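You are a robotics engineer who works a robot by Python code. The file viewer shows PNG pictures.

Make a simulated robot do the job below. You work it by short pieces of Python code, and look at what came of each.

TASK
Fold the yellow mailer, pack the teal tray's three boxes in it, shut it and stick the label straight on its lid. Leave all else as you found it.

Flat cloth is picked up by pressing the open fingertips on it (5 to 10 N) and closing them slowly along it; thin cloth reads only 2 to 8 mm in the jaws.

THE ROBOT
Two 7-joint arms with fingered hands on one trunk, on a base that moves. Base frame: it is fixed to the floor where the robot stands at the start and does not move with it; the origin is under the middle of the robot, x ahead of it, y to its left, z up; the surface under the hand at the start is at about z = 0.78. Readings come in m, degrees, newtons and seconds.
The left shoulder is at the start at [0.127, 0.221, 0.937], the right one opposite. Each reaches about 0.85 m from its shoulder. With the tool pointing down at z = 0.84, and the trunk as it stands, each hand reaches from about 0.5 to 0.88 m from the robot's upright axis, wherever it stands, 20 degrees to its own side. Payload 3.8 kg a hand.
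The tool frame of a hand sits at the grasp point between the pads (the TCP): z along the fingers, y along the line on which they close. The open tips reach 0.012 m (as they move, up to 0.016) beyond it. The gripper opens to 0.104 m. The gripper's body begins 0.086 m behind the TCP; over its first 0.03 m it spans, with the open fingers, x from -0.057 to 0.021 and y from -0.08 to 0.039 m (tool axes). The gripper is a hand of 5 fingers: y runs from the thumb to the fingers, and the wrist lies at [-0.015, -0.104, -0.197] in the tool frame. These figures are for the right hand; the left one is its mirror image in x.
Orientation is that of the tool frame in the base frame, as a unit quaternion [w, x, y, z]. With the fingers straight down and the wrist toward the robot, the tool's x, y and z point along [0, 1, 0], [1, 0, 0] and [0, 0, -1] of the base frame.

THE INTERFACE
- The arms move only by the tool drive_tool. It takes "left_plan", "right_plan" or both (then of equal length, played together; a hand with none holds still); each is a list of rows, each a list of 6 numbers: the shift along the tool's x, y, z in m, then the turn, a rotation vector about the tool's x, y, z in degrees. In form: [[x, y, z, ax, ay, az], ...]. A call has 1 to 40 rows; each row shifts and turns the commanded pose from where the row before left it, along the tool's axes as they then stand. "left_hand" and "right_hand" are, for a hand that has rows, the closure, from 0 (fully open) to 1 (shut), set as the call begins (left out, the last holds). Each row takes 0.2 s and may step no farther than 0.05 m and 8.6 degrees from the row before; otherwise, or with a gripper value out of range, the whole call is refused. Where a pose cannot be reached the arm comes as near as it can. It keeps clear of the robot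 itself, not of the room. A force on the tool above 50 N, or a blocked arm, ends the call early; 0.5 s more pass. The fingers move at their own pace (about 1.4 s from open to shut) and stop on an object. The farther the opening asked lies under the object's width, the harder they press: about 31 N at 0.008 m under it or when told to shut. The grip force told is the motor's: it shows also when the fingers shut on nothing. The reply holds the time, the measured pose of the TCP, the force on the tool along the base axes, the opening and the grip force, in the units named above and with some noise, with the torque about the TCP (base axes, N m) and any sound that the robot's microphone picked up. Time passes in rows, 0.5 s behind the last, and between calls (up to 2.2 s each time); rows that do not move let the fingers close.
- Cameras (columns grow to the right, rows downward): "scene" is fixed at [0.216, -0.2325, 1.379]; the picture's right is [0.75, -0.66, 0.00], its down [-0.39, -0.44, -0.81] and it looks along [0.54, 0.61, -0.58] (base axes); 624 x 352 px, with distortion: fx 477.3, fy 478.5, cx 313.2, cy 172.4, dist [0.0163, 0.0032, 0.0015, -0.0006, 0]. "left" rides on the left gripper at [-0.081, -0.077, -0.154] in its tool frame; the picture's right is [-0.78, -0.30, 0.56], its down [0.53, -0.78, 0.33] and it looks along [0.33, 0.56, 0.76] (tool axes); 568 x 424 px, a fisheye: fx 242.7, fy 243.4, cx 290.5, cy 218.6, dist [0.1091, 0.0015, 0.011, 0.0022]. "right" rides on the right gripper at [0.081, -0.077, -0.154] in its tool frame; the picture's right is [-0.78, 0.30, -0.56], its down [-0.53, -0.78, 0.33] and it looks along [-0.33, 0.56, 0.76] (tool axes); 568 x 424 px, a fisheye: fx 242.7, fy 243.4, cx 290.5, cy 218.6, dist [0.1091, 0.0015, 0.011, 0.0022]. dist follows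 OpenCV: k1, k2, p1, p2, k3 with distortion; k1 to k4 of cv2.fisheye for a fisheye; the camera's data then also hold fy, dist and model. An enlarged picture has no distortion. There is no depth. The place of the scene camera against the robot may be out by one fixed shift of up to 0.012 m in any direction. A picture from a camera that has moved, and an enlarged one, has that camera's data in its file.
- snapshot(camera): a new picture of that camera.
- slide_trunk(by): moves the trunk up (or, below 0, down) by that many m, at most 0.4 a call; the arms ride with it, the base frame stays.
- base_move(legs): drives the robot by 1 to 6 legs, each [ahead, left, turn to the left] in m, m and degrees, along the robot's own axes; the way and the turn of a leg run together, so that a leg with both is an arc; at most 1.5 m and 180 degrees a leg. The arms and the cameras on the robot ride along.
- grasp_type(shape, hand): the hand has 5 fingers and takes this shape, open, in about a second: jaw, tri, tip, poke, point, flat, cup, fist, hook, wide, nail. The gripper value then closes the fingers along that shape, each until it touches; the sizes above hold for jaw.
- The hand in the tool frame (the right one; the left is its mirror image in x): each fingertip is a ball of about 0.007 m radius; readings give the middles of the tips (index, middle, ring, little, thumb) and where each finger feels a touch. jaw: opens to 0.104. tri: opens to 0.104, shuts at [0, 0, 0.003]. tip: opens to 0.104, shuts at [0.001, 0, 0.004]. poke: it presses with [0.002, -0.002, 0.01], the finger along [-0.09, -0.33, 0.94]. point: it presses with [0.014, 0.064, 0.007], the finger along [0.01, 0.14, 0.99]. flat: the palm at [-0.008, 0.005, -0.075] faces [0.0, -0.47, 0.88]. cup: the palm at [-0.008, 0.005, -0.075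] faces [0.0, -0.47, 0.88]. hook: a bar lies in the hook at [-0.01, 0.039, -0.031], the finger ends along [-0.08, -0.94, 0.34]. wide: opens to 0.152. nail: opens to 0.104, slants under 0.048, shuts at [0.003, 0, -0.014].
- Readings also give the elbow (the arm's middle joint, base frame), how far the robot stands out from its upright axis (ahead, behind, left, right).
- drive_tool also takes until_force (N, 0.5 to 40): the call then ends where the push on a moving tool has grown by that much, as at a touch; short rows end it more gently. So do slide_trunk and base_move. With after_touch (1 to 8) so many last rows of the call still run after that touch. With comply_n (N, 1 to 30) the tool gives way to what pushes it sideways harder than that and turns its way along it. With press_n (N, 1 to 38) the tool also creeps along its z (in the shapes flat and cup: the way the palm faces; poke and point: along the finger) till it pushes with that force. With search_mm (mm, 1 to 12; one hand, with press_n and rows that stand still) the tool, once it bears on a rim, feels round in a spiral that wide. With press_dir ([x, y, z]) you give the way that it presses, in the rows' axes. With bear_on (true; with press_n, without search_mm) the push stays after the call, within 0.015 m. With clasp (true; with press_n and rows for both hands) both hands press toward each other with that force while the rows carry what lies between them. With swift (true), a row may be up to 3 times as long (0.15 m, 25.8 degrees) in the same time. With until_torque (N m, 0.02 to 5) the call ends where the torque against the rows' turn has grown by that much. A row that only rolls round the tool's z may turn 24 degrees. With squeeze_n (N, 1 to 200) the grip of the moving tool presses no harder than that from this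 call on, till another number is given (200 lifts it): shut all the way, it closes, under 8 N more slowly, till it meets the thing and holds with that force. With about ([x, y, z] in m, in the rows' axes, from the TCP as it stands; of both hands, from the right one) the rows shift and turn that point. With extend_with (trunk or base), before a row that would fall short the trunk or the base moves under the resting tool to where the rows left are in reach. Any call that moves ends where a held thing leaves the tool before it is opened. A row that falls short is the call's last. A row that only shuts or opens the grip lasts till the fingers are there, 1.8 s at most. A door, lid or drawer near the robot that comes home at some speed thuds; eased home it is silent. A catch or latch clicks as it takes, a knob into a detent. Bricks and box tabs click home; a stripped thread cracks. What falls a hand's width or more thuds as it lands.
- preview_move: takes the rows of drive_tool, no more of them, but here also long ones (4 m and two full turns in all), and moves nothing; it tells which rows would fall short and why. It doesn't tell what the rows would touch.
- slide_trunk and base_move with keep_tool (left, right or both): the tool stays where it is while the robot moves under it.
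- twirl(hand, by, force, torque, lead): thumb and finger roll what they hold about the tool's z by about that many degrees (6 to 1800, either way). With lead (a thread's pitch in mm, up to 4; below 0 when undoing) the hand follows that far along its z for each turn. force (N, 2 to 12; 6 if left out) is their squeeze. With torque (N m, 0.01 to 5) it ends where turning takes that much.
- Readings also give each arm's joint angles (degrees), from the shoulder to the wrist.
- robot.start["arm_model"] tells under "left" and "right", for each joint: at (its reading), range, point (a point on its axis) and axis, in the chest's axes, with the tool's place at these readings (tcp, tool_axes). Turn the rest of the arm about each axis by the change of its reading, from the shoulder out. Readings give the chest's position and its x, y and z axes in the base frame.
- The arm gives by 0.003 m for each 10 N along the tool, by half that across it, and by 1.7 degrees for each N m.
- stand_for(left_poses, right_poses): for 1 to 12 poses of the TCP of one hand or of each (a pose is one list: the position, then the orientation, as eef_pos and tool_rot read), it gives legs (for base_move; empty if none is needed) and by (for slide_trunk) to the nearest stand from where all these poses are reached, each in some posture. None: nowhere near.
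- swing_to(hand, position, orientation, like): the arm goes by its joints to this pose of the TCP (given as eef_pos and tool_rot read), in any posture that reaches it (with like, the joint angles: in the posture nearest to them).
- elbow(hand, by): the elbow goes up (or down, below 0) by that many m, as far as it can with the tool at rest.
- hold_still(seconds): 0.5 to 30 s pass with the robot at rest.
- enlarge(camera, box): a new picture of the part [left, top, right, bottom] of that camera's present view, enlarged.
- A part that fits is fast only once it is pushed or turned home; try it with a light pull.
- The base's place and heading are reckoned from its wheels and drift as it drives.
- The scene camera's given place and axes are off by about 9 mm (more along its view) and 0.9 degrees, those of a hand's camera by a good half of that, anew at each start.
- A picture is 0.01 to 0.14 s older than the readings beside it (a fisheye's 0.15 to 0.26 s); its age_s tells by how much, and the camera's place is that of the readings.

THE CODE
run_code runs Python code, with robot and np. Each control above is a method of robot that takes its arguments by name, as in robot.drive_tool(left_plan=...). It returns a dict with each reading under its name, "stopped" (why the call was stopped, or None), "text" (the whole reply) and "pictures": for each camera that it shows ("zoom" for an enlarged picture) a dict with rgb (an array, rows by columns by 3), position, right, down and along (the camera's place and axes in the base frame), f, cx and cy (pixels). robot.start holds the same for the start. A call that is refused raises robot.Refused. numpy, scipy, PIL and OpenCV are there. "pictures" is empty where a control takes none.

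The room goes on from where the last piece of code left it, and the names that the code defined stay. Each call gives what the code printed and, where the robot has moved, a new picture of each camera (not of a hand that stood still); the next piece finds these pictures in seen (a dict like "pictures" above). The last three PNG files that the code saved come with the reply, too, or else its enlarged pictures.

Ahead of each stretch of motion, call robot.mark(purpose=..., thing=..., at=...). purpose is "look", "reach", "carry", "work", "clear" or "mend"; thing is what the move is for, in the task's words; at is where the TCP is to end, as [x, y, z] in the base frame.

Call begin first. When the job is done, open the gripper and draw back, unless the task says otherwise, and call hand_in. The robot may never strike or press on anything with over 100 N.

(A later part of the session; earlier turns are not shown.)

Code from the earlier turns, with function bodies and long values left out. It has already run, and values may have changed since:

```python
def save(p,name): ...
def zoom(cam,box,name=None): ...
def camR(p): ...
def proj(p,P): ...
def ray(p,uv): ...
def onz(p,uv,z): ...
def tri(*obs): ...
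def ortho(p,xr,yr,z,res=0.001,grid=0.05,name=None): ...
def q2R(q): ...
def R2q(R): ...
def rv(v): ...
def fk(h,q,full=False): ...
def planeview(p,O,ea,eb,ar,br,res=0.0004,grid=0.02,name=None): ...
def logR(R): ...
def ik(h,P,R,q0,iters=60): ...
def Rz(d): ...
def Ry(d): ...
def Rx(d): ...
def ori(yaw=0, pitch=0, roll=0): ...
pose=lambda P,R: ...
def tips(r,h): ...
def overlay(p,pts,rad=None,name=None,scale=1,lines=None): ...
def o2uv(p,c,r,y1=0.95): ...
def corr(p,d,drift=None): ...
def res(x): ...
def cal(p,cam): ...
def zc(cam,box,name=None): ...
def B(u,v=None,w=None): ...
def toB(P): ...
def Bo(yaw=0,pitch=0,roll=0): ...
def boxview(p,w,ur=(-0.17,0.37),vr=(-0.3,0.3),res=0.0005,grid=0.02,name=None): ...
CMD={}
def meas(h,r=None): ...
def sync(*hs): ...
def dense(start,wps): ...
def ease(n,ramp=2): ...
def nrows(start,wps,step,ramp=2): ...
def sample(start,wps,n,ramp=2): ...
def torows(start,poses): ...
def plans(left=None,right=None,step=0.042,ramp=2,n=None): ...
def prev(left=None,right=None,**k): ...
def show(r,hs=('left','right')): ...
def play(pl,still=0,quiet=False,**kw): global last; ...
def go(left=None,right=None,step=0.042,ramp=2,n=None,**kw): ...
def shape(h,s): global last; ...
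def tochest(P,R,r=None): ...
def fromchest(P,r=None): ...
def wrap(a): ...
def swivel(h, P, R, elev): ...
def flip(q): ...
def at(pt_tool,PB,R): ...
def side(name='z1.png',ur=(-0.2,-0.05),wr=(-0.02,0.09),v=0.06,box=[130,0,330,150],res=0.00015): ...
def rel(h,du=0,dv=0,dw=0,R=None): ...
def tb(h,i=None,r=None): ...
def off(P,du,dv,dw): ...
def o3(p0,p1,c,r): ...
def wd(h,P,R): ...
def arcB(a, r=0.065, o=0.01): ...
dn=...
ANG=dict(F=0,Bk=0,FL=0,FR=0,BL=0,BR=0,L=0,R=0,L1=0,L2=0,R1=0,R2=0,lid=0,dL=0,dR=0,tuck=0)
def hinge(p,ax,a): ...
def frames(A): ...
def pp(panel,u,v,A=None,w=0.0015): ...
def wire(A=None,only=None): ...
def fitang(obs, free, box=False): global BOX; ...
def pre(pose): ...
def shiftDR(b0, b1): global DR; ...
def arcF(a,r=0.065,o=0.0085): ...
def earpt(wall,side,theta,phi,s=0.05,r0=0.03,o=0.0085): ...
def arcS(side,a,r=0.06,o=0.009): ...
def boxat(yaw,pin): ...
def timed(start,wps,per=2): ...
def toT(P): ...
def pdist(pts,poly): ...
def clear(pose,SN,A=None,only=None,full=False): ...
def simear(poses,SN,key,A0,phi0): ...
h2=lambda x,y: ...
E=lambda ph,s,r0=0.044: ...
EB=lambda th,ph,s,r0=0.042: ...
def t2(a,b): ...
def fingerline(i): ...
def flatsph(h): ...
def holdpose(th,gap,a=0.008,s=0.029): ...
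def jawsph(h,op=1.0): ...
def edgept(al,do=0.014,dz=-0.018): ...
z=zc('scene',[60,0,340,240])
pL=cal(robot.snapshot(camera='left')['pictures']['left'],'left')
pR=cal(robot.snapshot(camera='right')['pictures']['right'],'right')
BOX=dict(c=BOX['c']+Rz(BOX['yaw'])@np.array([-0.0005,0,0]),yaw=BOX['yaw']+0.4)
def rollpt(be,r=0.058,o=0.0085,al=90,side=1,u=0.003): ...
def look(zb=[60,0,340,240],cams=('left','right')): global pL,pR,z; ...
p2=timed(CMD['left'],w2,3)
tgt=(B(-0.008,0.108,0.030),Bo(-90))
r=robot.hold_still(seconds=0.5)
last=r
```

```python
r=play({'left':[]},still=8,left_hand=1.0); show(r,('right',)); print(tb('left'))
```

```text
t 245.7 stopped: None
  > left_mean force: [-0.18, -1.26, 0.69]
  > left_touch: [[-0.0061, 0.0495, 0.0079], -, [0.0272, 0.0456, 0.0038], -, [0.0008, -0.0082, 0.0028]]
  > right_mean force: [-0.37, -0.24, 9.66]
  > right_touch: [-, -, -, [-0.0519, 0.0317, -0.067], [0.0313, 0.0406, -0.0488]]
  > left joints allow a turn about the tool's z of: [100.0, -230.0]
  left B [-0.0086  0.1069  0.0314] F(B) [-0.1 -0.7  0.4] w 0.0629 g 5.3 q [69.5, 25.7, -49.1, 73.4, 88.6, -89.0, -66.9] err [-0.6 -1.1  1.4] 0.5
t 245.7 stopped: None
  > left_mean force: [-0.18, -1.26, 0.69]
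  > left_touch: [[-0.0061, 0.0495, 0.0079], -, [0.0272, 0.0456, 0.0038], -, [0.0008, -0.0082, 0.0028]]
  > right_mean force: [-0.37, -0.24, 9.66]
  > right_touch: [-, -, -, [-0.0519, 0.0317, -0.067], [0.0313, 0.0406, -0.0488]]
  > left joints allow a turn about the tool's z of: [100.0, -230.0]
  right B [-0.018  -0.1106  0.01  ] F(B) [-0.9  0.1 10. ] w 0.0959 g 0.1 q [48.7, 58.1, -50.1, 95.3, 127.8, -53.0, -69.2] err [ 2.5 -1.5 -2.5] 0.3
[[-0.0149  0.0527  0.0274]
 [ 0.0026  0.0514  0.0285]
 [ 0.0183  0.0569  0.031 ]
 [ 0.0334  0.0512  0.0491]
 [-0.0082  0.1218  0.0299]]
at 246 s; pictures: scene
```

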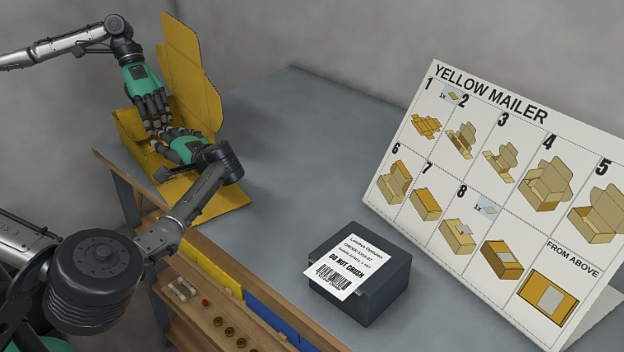

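```python
tgt=(B(-0.008,0.111,0.029),Bo(-90,20))
print(robot.preview_move(left_plan=torows(CMD['left'],timed(CMD['left'],[tgt],4)))['text'])
robot.mark(purpose='work',thing='yellow mailer: press the left inner wall out against the ears',at=[float(x) for x in tgt[0]])
r=play({'left':timed(CMD['left'],[tgt],4)},left_hand=0.36,squeeze_n=200); print(tb('left'))
r=play({'left':[]},still=8,left_hand=1.0); show(r,('right',)); print(tb('left'))
```

```text
every row is in reach
left fingertips at the last pose, as now bent (base frame): [[0.578, 0.738, 0.826], [0.594, 0.735, 0.826], [0.611, 0.739, 0.828], [0.627, 0.738, 0.847], [0.592, 0.802, 0.804]]
t 247.1 stopped: None
  > left_touch: [[-0.0056, 0.0496, 0.0071], -, [0.0269, 0.049, 0.0031], -, -]
  > right_touch: [-, -, -, [-0.0527, 0.0311, -0.0669], [0.032, 0.041, -0.0491]]
  > left joints allow a turn about the tool's z of: [60.0, -240.0]
  left B [-0.0066  0.1088  0.033 ] F(B) [ 0.1 -1.2  0.7] w 0.0655 g 0.1 q [63.2, 25.4, -39.6, 65.7, 101.5, -88.7, -78.3] err [ 1.4 -2.2  4. ] 0.3
[[-0.0126  0.0551  0.048 ]
 [ 0.004   0.0551  0.0474]
 [ 0.0208  0.0591  0.0511]
 [ 0.0363  0.0665  0.0654]
 [-0.0069  0.123   0.0254]]
t 254.2 stopped: None
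  > left_mean force: [-0.3, -1.62, 0.94]
  > left_touch: [[-0.0064, 0.0421, 0.0075], -, -, -, -]
  > right_mean force: [0.1, -0.34, 9.27]
  > right_touch: [-, -, -, [-0.0519, 0.0314, -0.0679], [0.0308, 0.0416, -0.0486]]
  > left joints allow a turn about the tool's z of: [60.0, -240.0]
  left B [-0.0083  0.1097  0.0306] F(B) [-0.2 -1.4  0.7] w 0.0648 g 5.0 q [63.2, 25.3, -39.6, 65.2, 101.7, -88.9, -78.6] err [-0.3 -1.3  1.6] 0.4
t 254.2 stopped: None
  > left_mean force: [-0.3, -1.62, 0.94]
  > left_touch: [[-0.0064, 0.0421, 0.0075], -, -, -, -]
  > right_mean force: [0.1, -0.34, 9.27]
  > right_touch: [-, -, -, [-0.0519, 0.0314, -0.0679], [0.0308, 0.0416, -0.0486]]
  > left joints allow a turn about the tool's z of: [60.0, -240.0]
  right B [-0.0194 -0.1097  0.0088] F(B) [-0.5 -1.2  8.5] w 0.0959 g 0.1 q [48.6, 58.0, -50.0, 95.2, 127.6, -53.0, -69.1] err [ 1.1 -0.6 -3.7] 0.2
[[-0.0148  0.0623  0.0407]
 [ 0.0031  0.0602  0.0447]
 [ 0.0187  0.0647  0.0466]
 [ 0.0343  0.0702  0.0598]
 [-0.0082  0.1246  0.0226]]
at 254 s; pictures: scene, left
```

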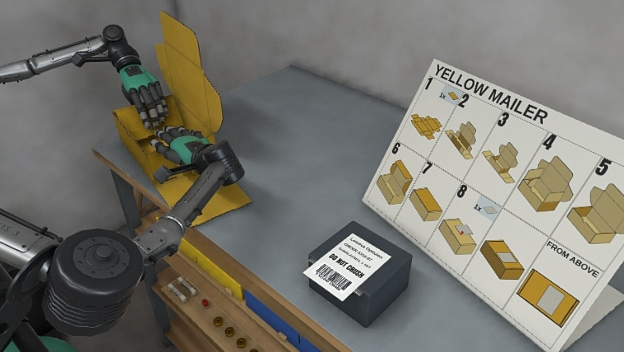

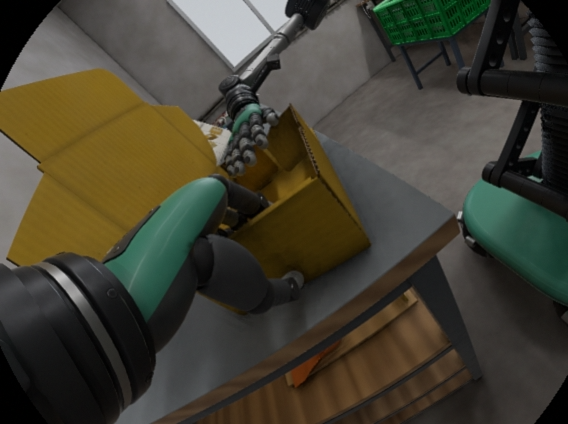

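```python
Tt=np.array(last['left_fingertips']); print(Tt)
ft=Tt[:2].mean(0)
w3=[at(ft,(-0.006,0.075,0.034),Bo(-90,12)),at(ft,(-0.006,0.088,0.029),Bo(-90,4)),at(ft,(-0.006,0.099,0.026),Bo(-90,0))]
p3=timed(CMD['left'],w3,2)
robot.mark(purpose='work',thing='yellow mailer: press the left inner wall out against the ears',at=[float(x) for x in w3[-1][0]])
r=play({'left':p3},until_force=5); show(r,('right',)); print(tb('left'))
look([80,60,260,200])
```

```text
[[-0.0066  0.048   0.0068]
 [ 0.0113  0.0514  0.0037]
 [ 0.0269  0.0478  0.0003]
 [ 0.0424  0.0473 -0.0141]
 [ 0.0001 -0.0167  0.0024]]
t 256.7 stopped: None
  > left_touch: [[-0.0045, 0.0407, 0.0067], [0.0108, 0.0401, 0.0053], [0.027, 0.0389, 0.0013], -, -]
  > right_touch: [-, -, -, [-0.0518, 0.0262, -0.0677], [0.0322, 0.0424, -0.0485]]
  > left joints allow a turn about the tool's z of: [100.0, -150.0]
  left B [-0.0076  0.1461  0.0342] F(B) [ 0.7 -5.8  0.7] w 0.0537 g 16.3 q [70.2, 28.5, -48.0, 70.6, 90.7, -91.1, -71.1] err [ 0.8 -2.6  3. ] 0.5
t 256.7 stopped: None
  > left_touch: [[-0.0045, 0.0407, 0.0067], [0.0108, 0.0401, 0.0053], [0.027, 0.0389, 0.0013], -, -]
  > right_touch: [-, -, -, [-0.0518, 0.0262, -0.0677], [0.0322, 0.0424, -0.0485]]
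  > left joints allow a turn about the tool's z of: [100.0, -150.0]
  right B [-0.0193 -0.1099  0.0093] F(B) [-0.7  1.1  8.9] w 0.0959 g 0.2 q [48.8, 58.0, -50.0, 95.3, 127.3, -53.0, -69.1] err [ 1.2 -0.9 -3.2] 0.5
[[-0.0137  0.1006  0.0296]
 [ 0.0027  0.1005  0.0297]
 [ 0.0187  0.1021  0.0337]
 [ 0.0346  0.1009  0.047 ]
 [-0.0106  0.1494  0.0366]]
at 257 s; pictures: scene, left, b.png, a.png, c.png
```

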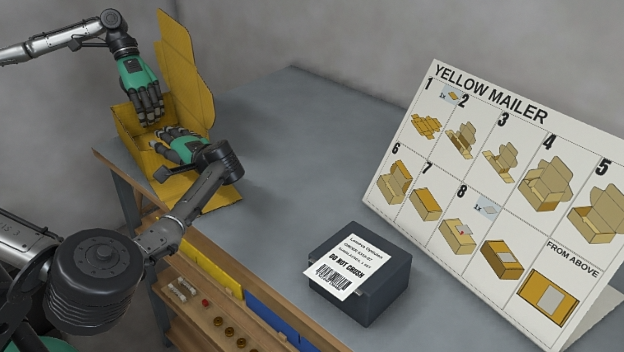

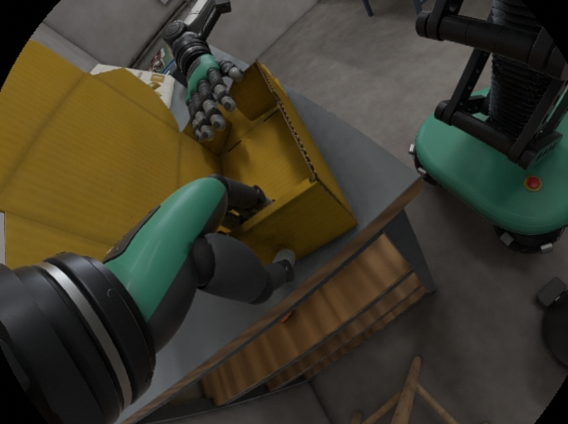

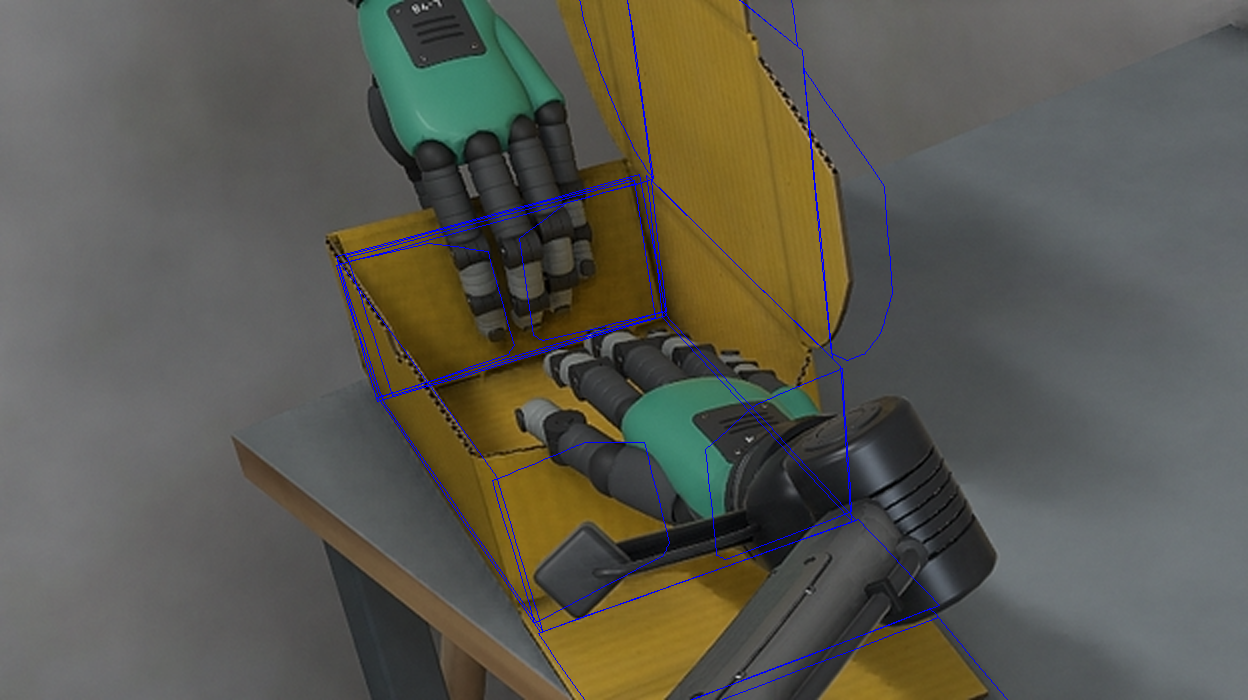

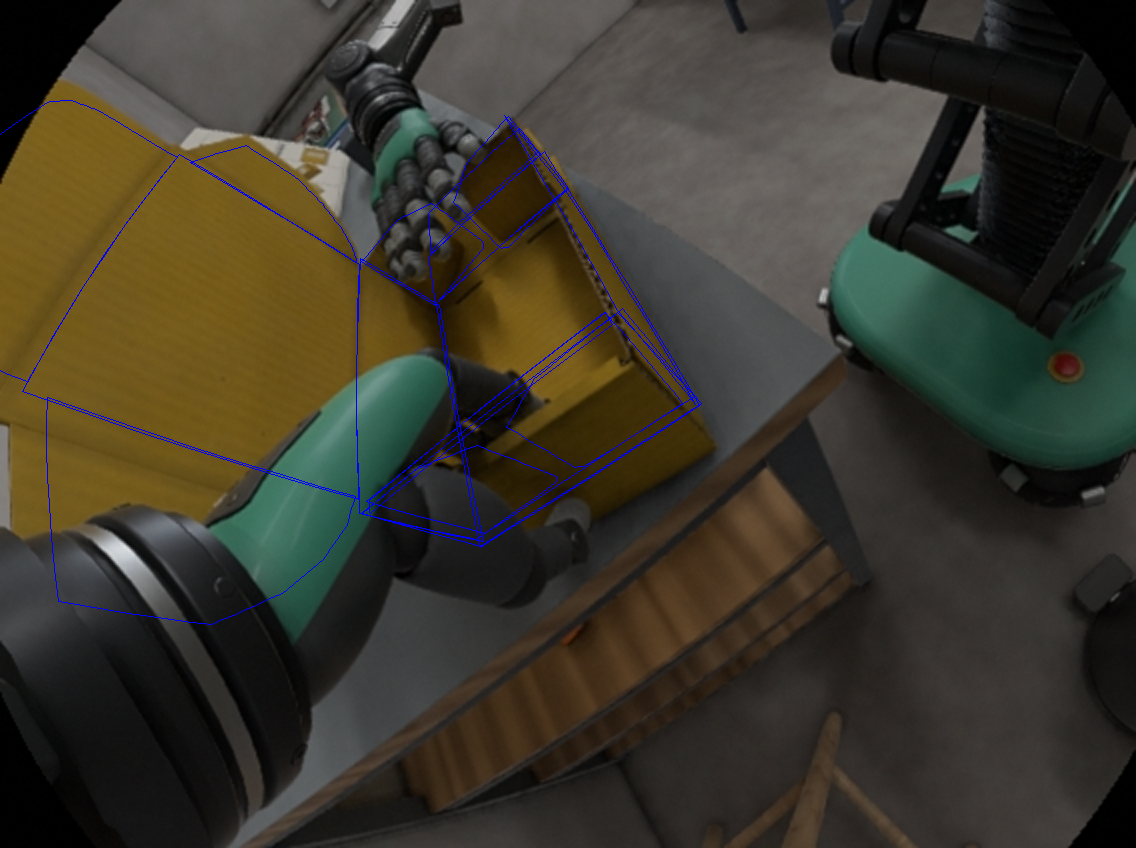

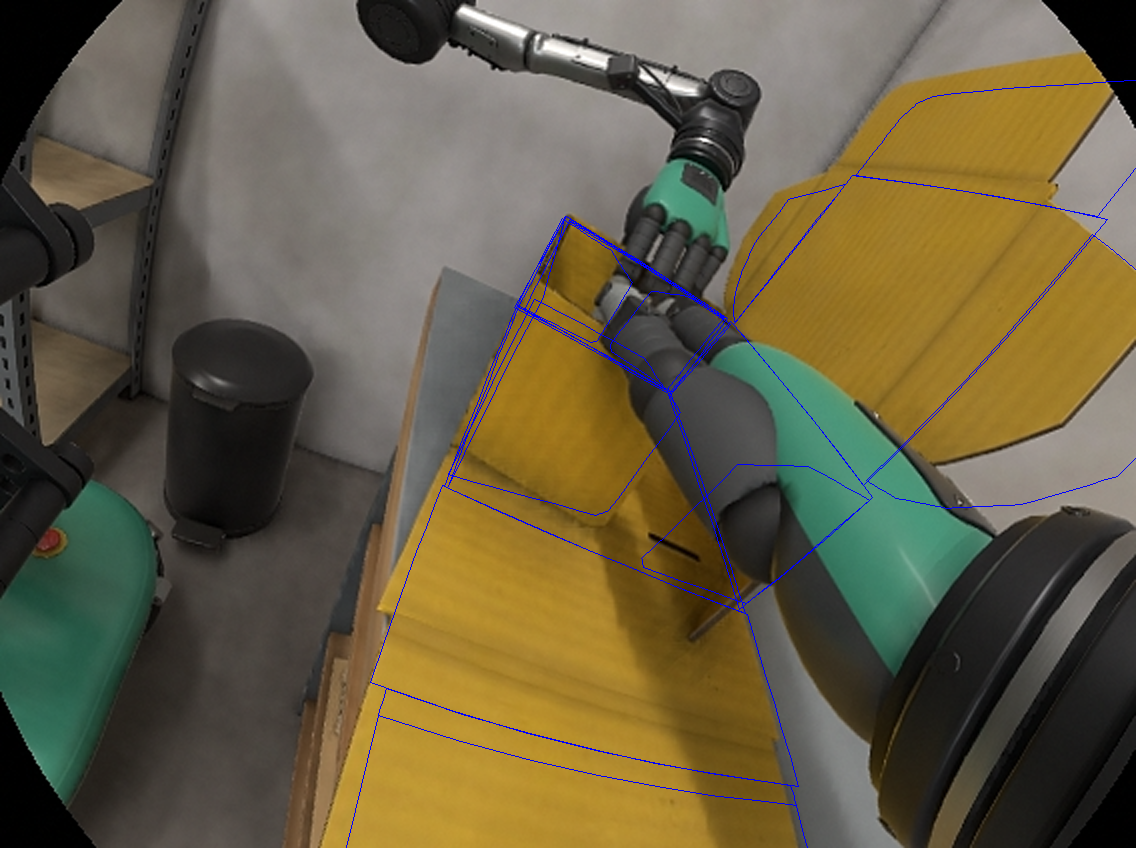

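```python
obs=[(z,h2(474,455),'F',-149,-110),(z,h2(333,243),'F',-149,110),(z,h2(810,347),'Bk',149,-108),(z,h2(521,608),'base',-71.5,-112),(z,h2(986,695),'R',72.5,-191),(pL,h2(716,447),'base',-72.5,113),(z,h2(748,30),'lid',288,-102),(pR,h2(380,606),'R',-72.5,-191),(pR,h2(692,640),'BR',77,-177),(pR,h2(600,527),'FR',-77,-177)]
fitang(obs,['F','Bk','BR','FR'],box=True); print(BOX)
print(tb('left'),tb('right'))
ANG['L1']=80; ANG['L2']=82
z=zc('scene',[100,85,200,160]); overlay(z,[],name='b.png',scale=2,lines=wire(only=['L','L1','L2','base','F']))
zl=zc('left',[220,120,380,270]); overlay(zl,[],name='a.png',scale=2,lines=wire(only=['L','L1','L2','base','F']))
```

```text
{'F': 84.8, 'Bk': 90.1, 'BR': 42.4, 'FR': 82.9} [ 5.2861  7.7817 -2.8298] res mm [ 4.8  3.7  7.8  4.4 46.8 11.2 10.   7.6  6.9  4.4]
{'c': array([0.5893, 0.6861, 0.78  ]), 'yaw': np.float64(-10.118398572644283)}
[[-0.0224  0.0912  0.0296]
 [-0.0061  0.0919  0.0297]
 [ 0.0098  0.0943  0.0337]
 [ 0.0257  0.0938  0.047 ]
 [-0.0218  0.1401  0.0366]] [[-0.0243 -0.0463  0.078 ]
 [-0.0028 -0.0345  0.0751]
 [ 0.0203 -0.0419  0.0707]
 [ 0.0435 -0.066   0.0669]
 [-0.046  -0.0914  0.0828]]
at 257 s; pictures: b.png, a.png
```

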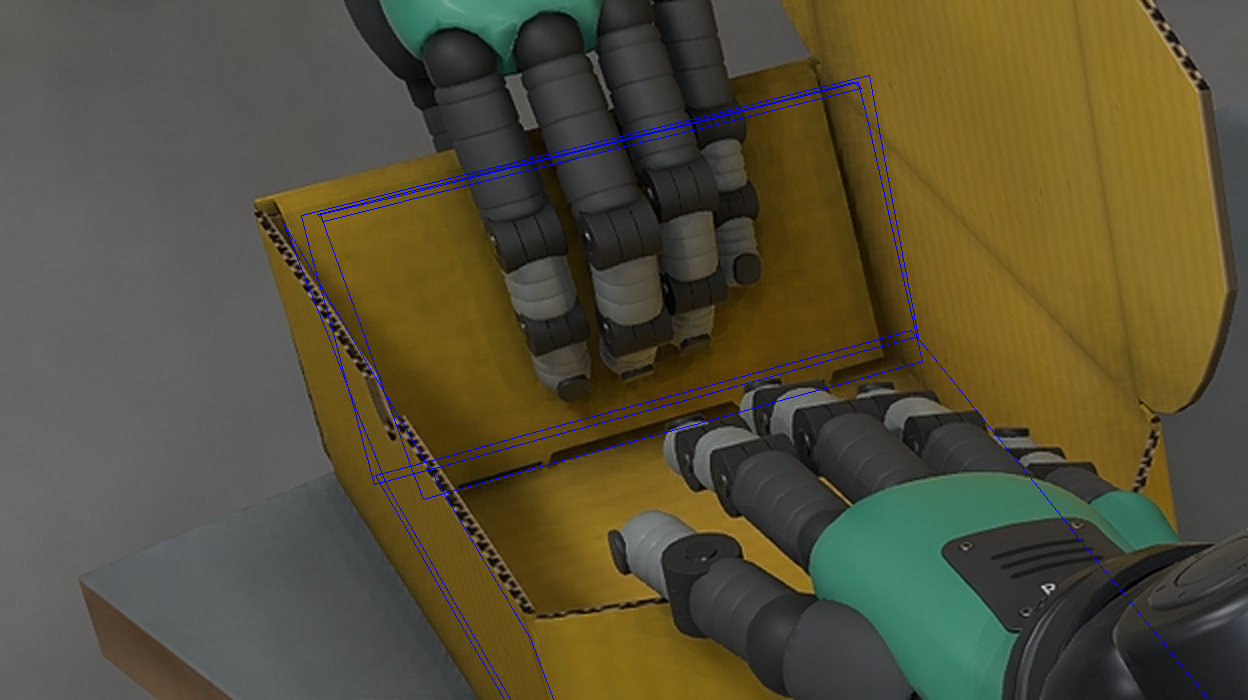

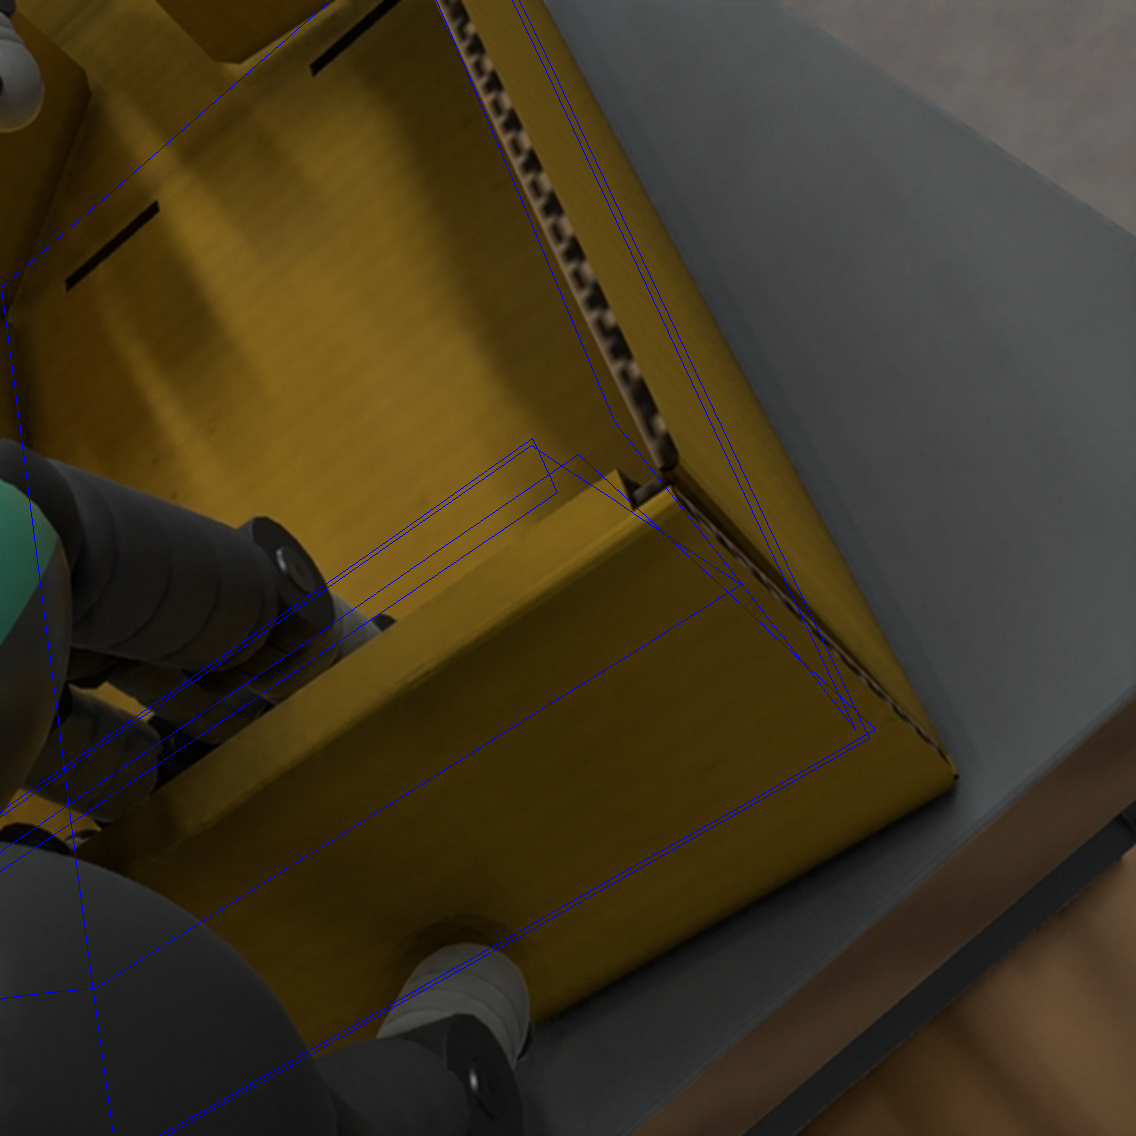

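```python
obs=[(z,h2(535,615),'F',-149,-110),(z,h2(258,212),'F',-149,110),(z,h2(1157,418),'Bk',149,-108),(z,h2(330,462),'base',-72.5,113),(zl,h2(957,778),'base',-72.5,113),(zl,h2(672,470),'F',-149,110),(zl,h2(66,286),'base',53,-106.4),(zl,h2(158,206),'base',23,-106.4),(zl,h2(312,70),'base',-23,-106.4),(pR,h2(380,606),'R',-72.5,-191),(pR,h2(692,640),'BR',77,-177),(pR,h2(600,527),'FR',-77,-177),(z,h2(884,357),'L2',65.5,273),(z,h2(549,458),'L2',-23,273),(z,h2(1207,90),'dR',257,-170)]
fitang(obs,['F','Bk','BR','FR','L2'],box=True); print(BOX)
overlay(z,[],name='b.png',scale=2,lines=wire(only=['L','L1','L2','base','F']))
overlay(zl,[],name='a.png',scale=2,lines=wire(only=['L','L1','L2','base','F']))
print(tb('left'),tb('right'),toT(B(-0.0725,0.113,0)),toT(B(0.0725,0.113,0)))
```

```text
{'F': 88.5, 'Bk': 88.2, 'BR': 34.8, 'FR': 76.3, 'L2': 76.8} [-3.0465 12.2263  1.6554] res mm [0.9 0.7 0.5 2.  2.4 0.2 0.9 0.8 0.7 0.2 0.3 0.3 1.8 3.5 0.6]
{'c': array([0.5862, 0.6983, 0.78  ]), 'yaw': np.float64(-8.46303295717914)}
[[-0.015   0.0802  0.0296]
 [ 0.0014  0.0804  0.0297]
 [ 0.0173  0.0824  0.0337]
 [ 0.0332  0.0814  0.047 ]
 [-0.0129  0.1291  0.0366]] [[-0.0208 -0.0572  0.078 ]
 [ 0.001  -0.0461  0.0751]
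 [ 0.0239 -0.0542  0.0707]
 [ 0.0464 -0.0788  0.0669]
 [-0.0438 -0.1017  0.0828]] [ 0.0667 -0.0055] [ 0.208 -0.038]
at 257 s; pictures: b.png, a.png
```

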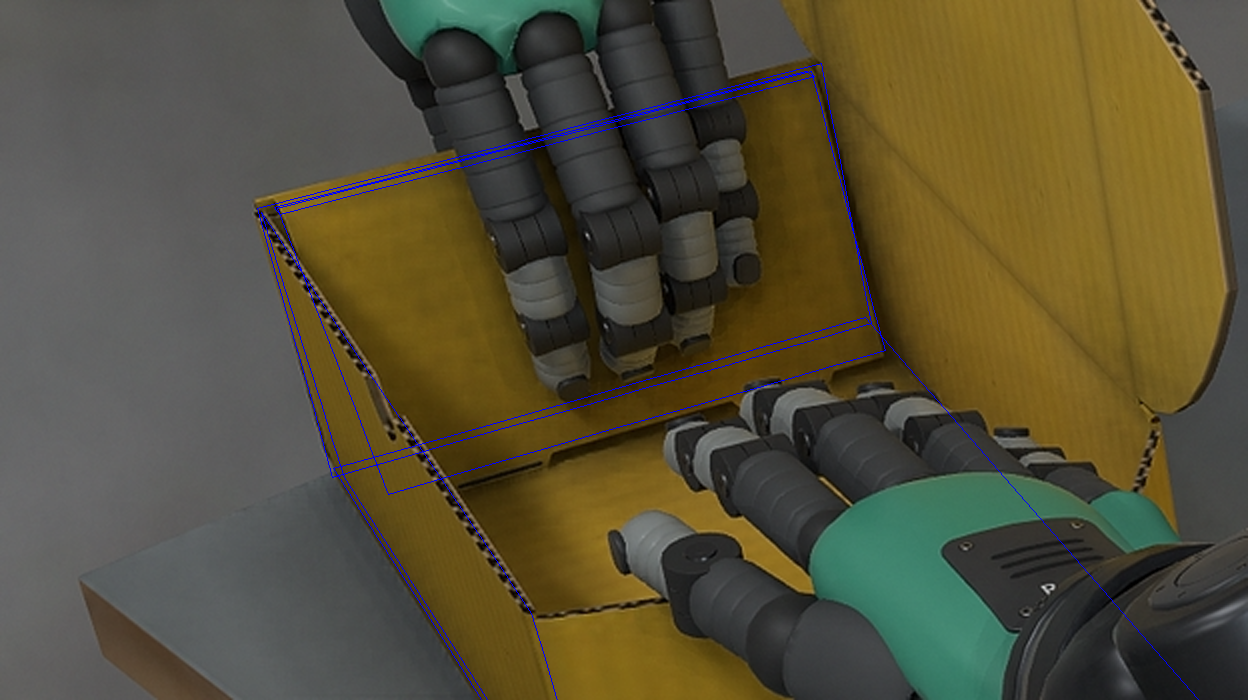

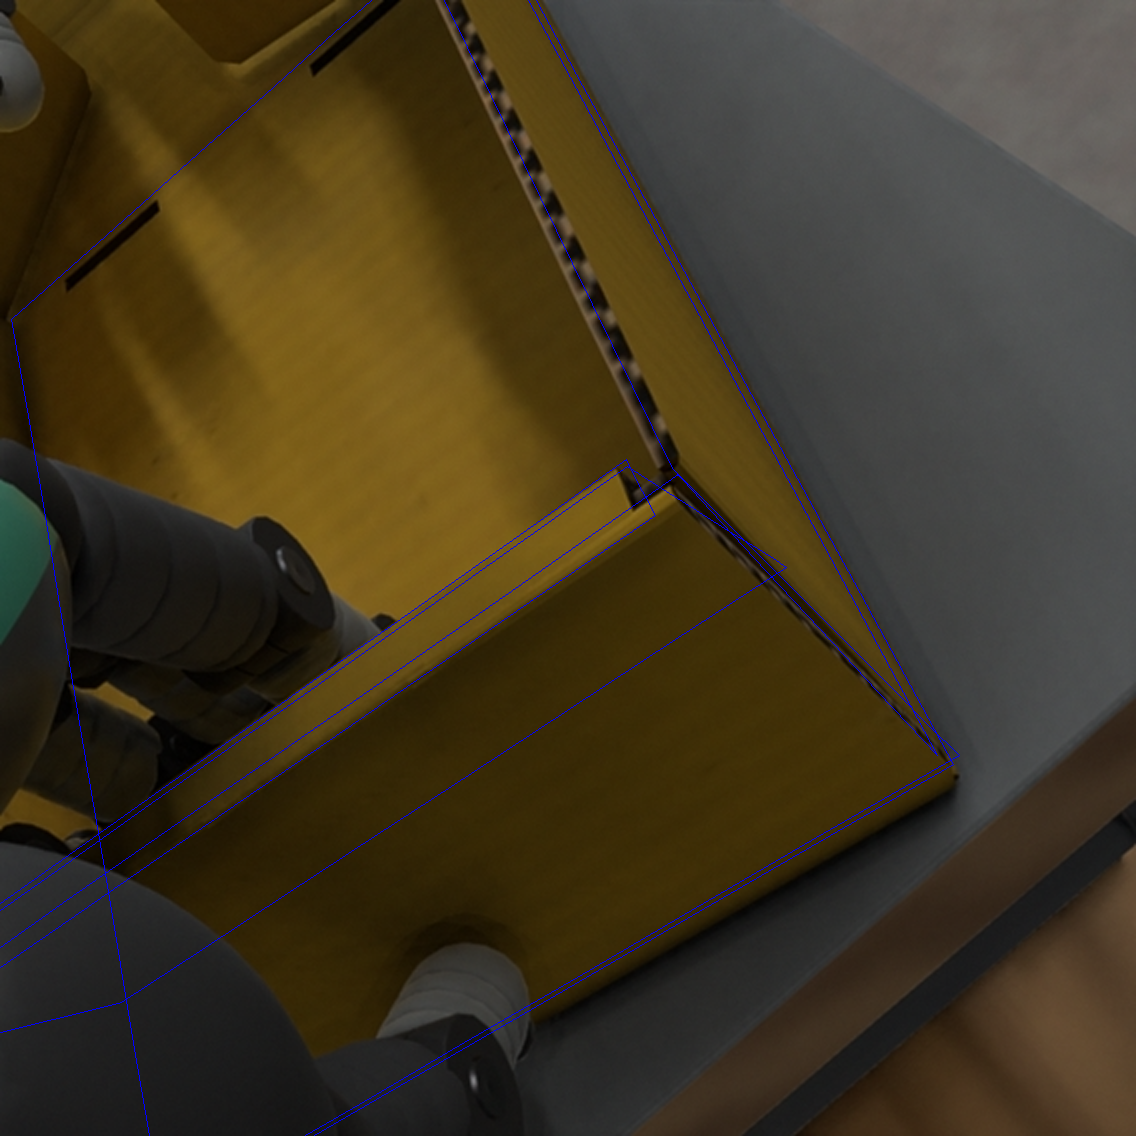

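```python
robot.mark(purpose='work',thing='yellow mailer: pinch the left double wall',at=[float(x) for x in rel('left',0,-0.012,0)[0]])
r=go(left=[rel('left',0,-0.009,-0.002)],n=3,left_hand=0.68,still=1); show(r,('right',)); print(tb('left'),last['left_fingertips'])
```

```text
t 258.4 stopped: None
  > left_touch: [[-0.0063, 0.0301, 0.0062], [0.0109, 0.0314, 0.0048], [0.0272, 0.0298, 0.0021], -, [-0.0023, 0.0073, -0.0022]]
  > right_touch: [-, -, -, [-0.0539, 0.0174, -0.0776], [0.0307, 0.0444, -0.0492]]
  > left joints allow a turn about the tool's z of: [100.0, -150.0]
  left B [-0.0087  0.1227  0.0328] F(B) [0.1 6.4 5.8] w 0.036 g 14.8 q [70.0, 28.2, -48.0, 71.0, 90.3, -90.8, -70.6] err [2.  3.3 3.5] 0.4
t 258.4 stopped: None
  > left_touch: [[-0.0063, 0.0301, 0.0062], [0.0109, 0.0314, 0.0048], [0.0272, 0.0298, 0.0021], -, [-0.0023, 0.0073, -0.0022]]
  > right_touch: [-, -, -, [-0.0539, 0.0174, -0.0776], [0.0307, 0.0444, -0.0492]]
  > left joints allow a turn about the tool's z of: [100.0, -150.0]
  right B [-0.0168 -0.1307  0.0055] F(B) [-0.1 -0.   8.7] w 0.0959 g 0.0 q [48.2, 57.8, -49.9, 94.8, 127.8, -53.1, -69.2] err [ 0.8 -1.1 -7. ] 0.5
[[-0.0137  0.0877  0.0289]
 [ 0.0033  0.0867  0.0288]
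 [ 0.0187  0.0878  0.0323]
 [ 0.0346  0.0839  0.0448]
 [-0.0104  0.1194  0.0348]] [[-0.0058, 0.0348, 0.004], [0.0112, 0.0362, 0.004], [0.0266, 0.0354, 0.0004], [0.0424, 0.0397, -0.0122], [-0.0018, 0.0032, -0.002]]
at 259 s; pictures: scene, left
```

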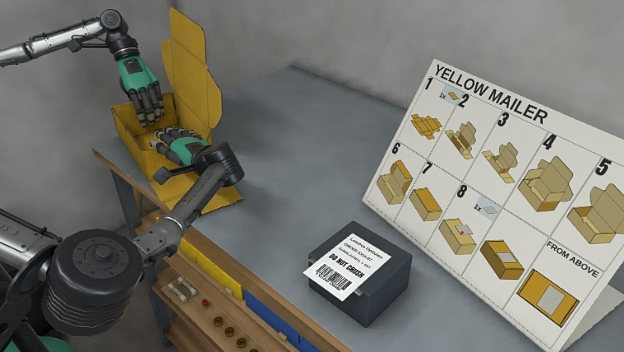

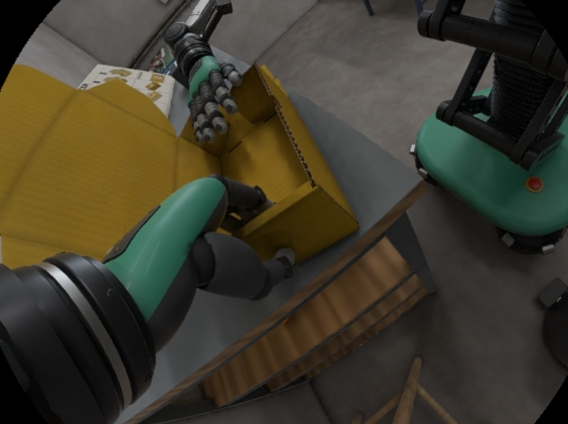

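```python
r=go(left=[rel('left',0,0.001,0.002)],n=2,left_hand=1.0,still=1); show(r,('right',)); print(tb('left'),last['left_fingertips'])
```

```text
t 259.7 stopped: None
  > left_touch: [[-0.0062, 0.0235, 0.0044], [0.0107, 0.0227, 0.0023], -, [0.0451, 0.0219, -0.0495], [-0.0023, 0.0121, -0.003]]
  > right_touch: [-, -, -, [-0.0536, 0.017, -0.0787], [0.0312, 0.0431, -0.0492]]
  > left joints allow a turn about the tool's z of: [100.0, -150.0]
  left B [-0.0112  0.1233  0.0317] F(B) [-2.7  6.3  1.7] w 0.0243 g 30.6 q [70.0, 28.3, -48.1, 71.3, 90.1, -91.0, -70.8] err [-0.5  2.9  0.4] 0.7
t 259.7 stopped: None
  > left_touch: [[-0.0062, 0.0235, 0.0044], [0.0107, 0.0227, 0.0023], -, [0.0451, 0.0219, -0.0495], [-0.0023, 0.0121, -0.003]]
  > right_touch: [-, -, -, [-0.0536, 0.017, -0.0787], [0.0312, 0.0431, -0.0492]]
  > left joints allow a turn about the tool's z of: [100.0, -150.0]
  right B [-0.0161 -0.131   0.0063] F(B) [ 0.8 -2.6  9.6] w 0.0959 g 0.0 q [48.0, 57.9, -49.7, 95.0, 128.0, -53.0, -69.2] err [ 1.4 -1.4 -6.2] 0.6
[[-0.0172  0.0947  0.0277]
 [ 0.0003  0.0948  0.0285]
 [ 0.0165  0.0932  0.0314]
 [ 0.0324  0.0845  0.0419]
 [-0.0125  0.1153  0.0344]] [[-0.0063, 0.0285, 0.0039], [0.0112, 0.0286, 0.003], [0.0273, 0.0304, 0.0], [0.0431, 0.0392, -0.0107], [-0.0014, 0.008, -0.0027]]
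at 260 s; pictures: scene, left
```

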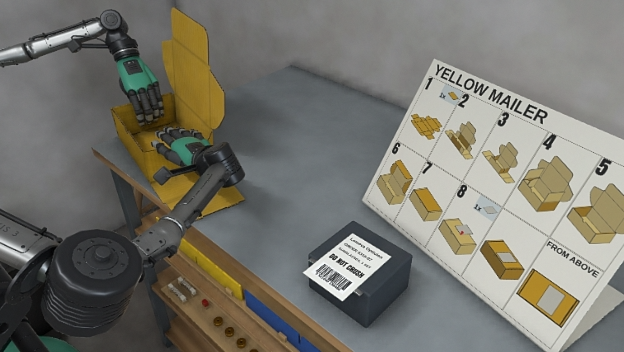

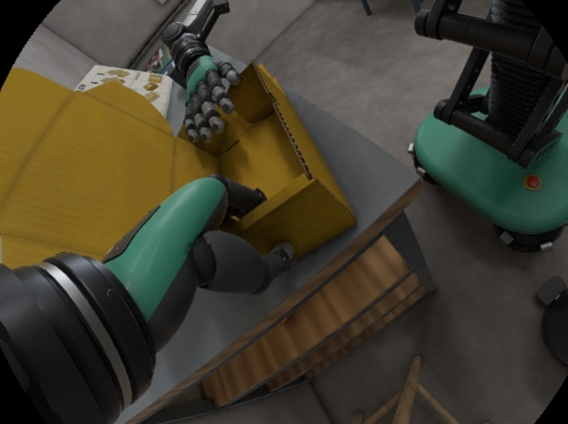

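```python
robot.mark(purpose='work',thing='yellow mailer: press the left wall down till its tabs click',at=[float(x) for x in rel('left',0,0,-0.004)[0]])
r=go(left=[rel('left',0.001,0.001,-0.002)],n=2,still=5,press_n=16,press_dir=dn('left')); show(r,('right',)); print(tb('left'))
z=zc('scene',[100,85,200,160]); overlay(z,[],name='b.png',scale=2)
zl=zc('left',[220,120,380,270]); overlay(zl,[],name='a.png',scale=2)
```

```text
t 261.9 stopped: None
  > left_mean force: [-4.25, 5.57, 16.2]
  > left_touch: [[-0.0058, 0.0221, 0.004], [0.01, 0.0211, 0.0028], [0.0269, 0.0222, -0.0002], [0.0448, 0.022, -0.0492], [-0.0026, 0.0127, -0.0023]]
  > right_mean force: [1.73, -1.28, 8.76]
  > right_touch: [-, -, -, [-0.0542, 0.0162, -0.078], [0.0304, 0.043, -0.0492]]
  > left joints allow a turn about the tool's z of: [100.0, -150.0]
  left B [-0.0097  0.1228  0.0305] F(B) [-4.7  4.6 16.9] w 0.0198 g 30.9 q [69.9, 28.0, -48.0, 70.6, 90.1, -90.9, -71.9] err [0. 0. 0.] 0.0
t 261.9 stopped: None
  > left_mean force: [-4.25, 5.57, 16.2]
  > left_touch: [[-0.0058, 0.0221, 0.004], [0.01, 0.0211, 0.0028], [0.0269, 0.0222, -0.0002], [0.0448, 0.022, -0.0492], [-0.0026, 0.0127, -0.0023]]
  > right_mean force: [1.73, -1.28, 8.76]
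  > right_touch: [-, -, -, [-0.0542, 0.0162, -0.078], [0.0304, 0.043, -0.0492]]
  > left joints allow a turn about the tool's z of: [100.0, -150.0]
  right B [-0.0165 -0.1315  0.0064] F(B) [ 1.6 -1.6  8.7] w 0.0959 g 0.0 q [48.2, 57.7, -49.8, 94.6, 127.8, -53.2, -69.2] err [ 1.1 -1.9 -6.1] 0.4
[[-0.0154  0.0958  0.026 ]
 [ 0.0012  0.0965  0.0273]
 [ 0.0175  0.096   0.031 ]
 [ 0.0322  0.0829  0.0427]
 [-0.0137  0.1143  0.032 ]]
at 262 s; pictures: scene, left, b.png, a.png
```

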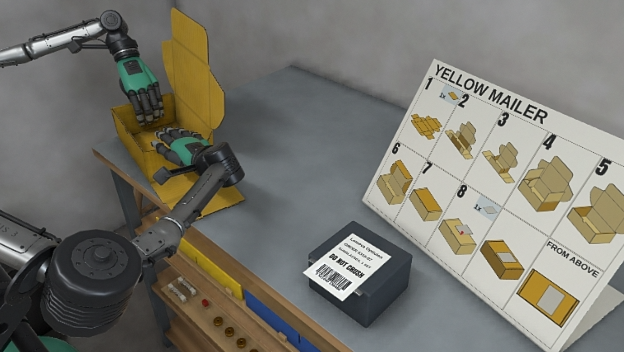

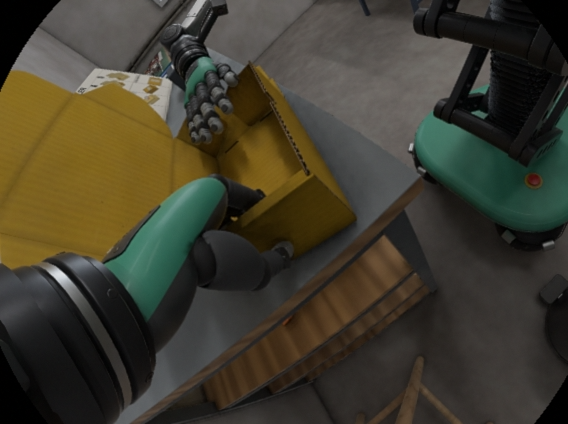

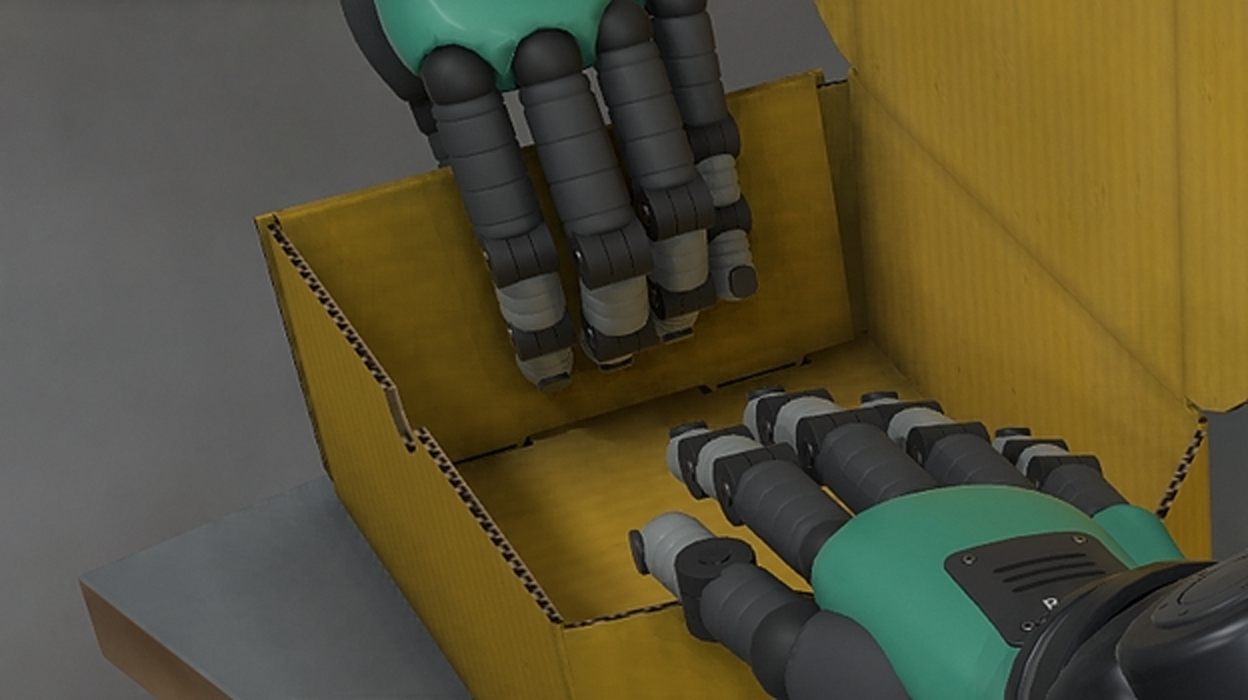

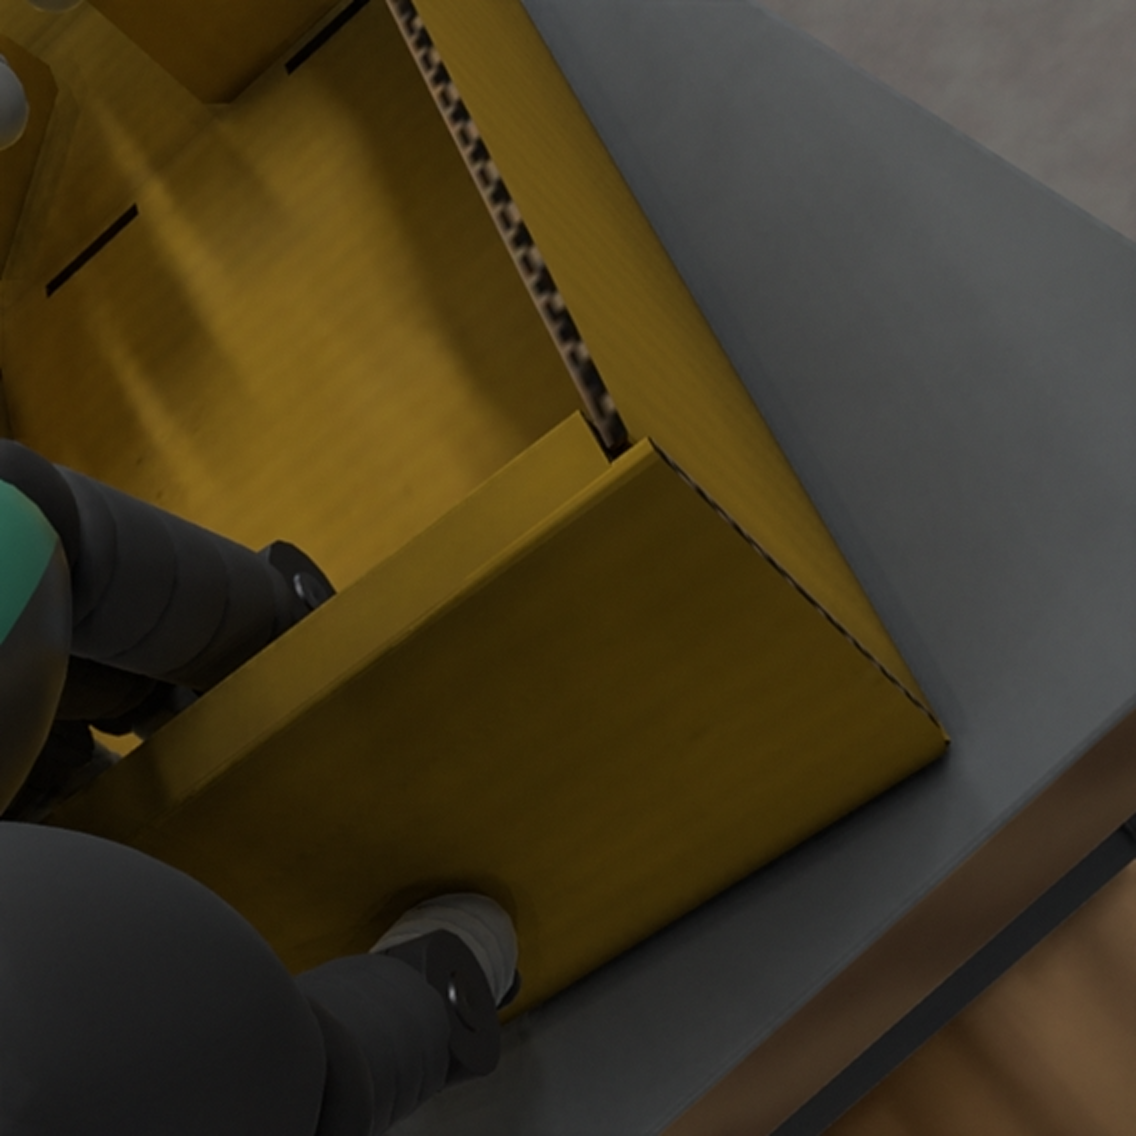

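```python
print(last['text']); print([k for k in last])
z=zc('scene',[130,110,182,140]); overlay(z,[],name='b.png',scale=2)
z2=zc('scene',[110,85,180,125]); overlay(z2,[],name='a.png',scale=2)
z3=zc('right',[250,90,390,200]); overlay(z3,[],name='c.png',scale=2)
```

```text
time: 261.9
left_eef_pos: [0.5947, 0.8212, 0.8105]
left_tool_rot: [0.0, 0.998, -0.07, 0.001]
left_ft_force: [-4.0, 5.2, 16.9]
left_mean force: [-4.25, 5.57, 16.2]
left_wrist_torque: [-0.11, 0.0, -0.41]
left_gripper_width: 0.0198
left_grasp_force: 30.9
left_shape: jaw
left_fingertips: [[-0.0059, 0.027, 0.0045], [0.0107, 0.0264, 0.0032], [0.027, 0.027, -0.0004], [0.0416, 0.0402, -0.0121], [-0.0041, 0.0085, -0.0015]]
left_touch: [[-0.0058, 0.0221, 0.004], [0.01, 0.0211, 0.0028], [0.0269, 0.0222, -0.0002], [0.0448, 0.022, -0.0492], [-0.0026, 0.0127, -0.0023]]
left_joint angles: [69.9, 28.0, -48.0, 70.6, 90.1, -90.9, -71.9]
left_elbow: [0.317, 1.0222, 0.9576]
right_eef_pos: [0.5506, 0.5707, 0.7864]
right_tool_rot: [-0.059, 0.08, 0.963, 0.249]
right_ft_force: [1.4, -1.8, 8.7]
right_mean force: [1.73, -1.28, 8.76]
right_still pressing with: 9
right_wrist_torque: [0.15, 0.14, -0.09]
right_gripper_width: 0.0959
right_grasp_force: 0.0
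right_shape: flat
right_fingertips: [[0.0123, 0.0965, -0.0251], [-0.01, 0.106, -0.0204], [-0.0331, 0.0978, -0.0235], [-0.0552, 0.0747, -0.0344], [0.0311, 0.0589, -0.0473]]
right_touch: [-, -, -, [-0.0542, 0.0162, -0.078], [0.0304, 0.043, -0.0492]]
right_joint angles: [48.2, 57.7, -49.8, 94.6, 127.8, -53.2, -69.2]
right_elbow: [0.2813, 0.2184, 0.9566]
left joints allow a turn about the tool's z of: [100.0, -150.0]
trunk travel left (down, up): [-0.17, 0.286]
robot x, y, heading: [0.0434, 0.6531, 5.9]
stands out: [0.658, 0.38, 0.419, 0.532]
chest position: [0.0733, 0.6578, 1.0936]
chest axes: [[0.9723, 0.1013, -0.2105], [-0.1037, 0.9946, -0.0004], [0.2093, 0.0222, 0.9776]]
['stopped', 'text', 'time', 'left_eef_pos', 'left_tool_rot', 'left_ft_force', 'left_mean force', 'left_wrist_torque', 'left_gripper_width', 'left_grasp_force', 'left_shape', 'left_fingertips', 'left_touch', 'left_joint angles', 'left_elbow', 'right_eef_pos', 'right_tool_rot', 'right_ft_force', 'right_mean force', 'right_still pressing with', 'right_wrist_torque', 'right_gripper_width', 'right_grasp_force', 'right_shape', 'right_fingertips', 'right_touch', 'right_joint angles', 'right_elbow', "left joints allow a turn about the tool's z of", 'trunk travel left (down, up)', 'robot x, y, heading', 'stands out', 'chest position', 'chest axes', 'pictures']
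at 262 s; pictures: b.png, a.png, c.png
```

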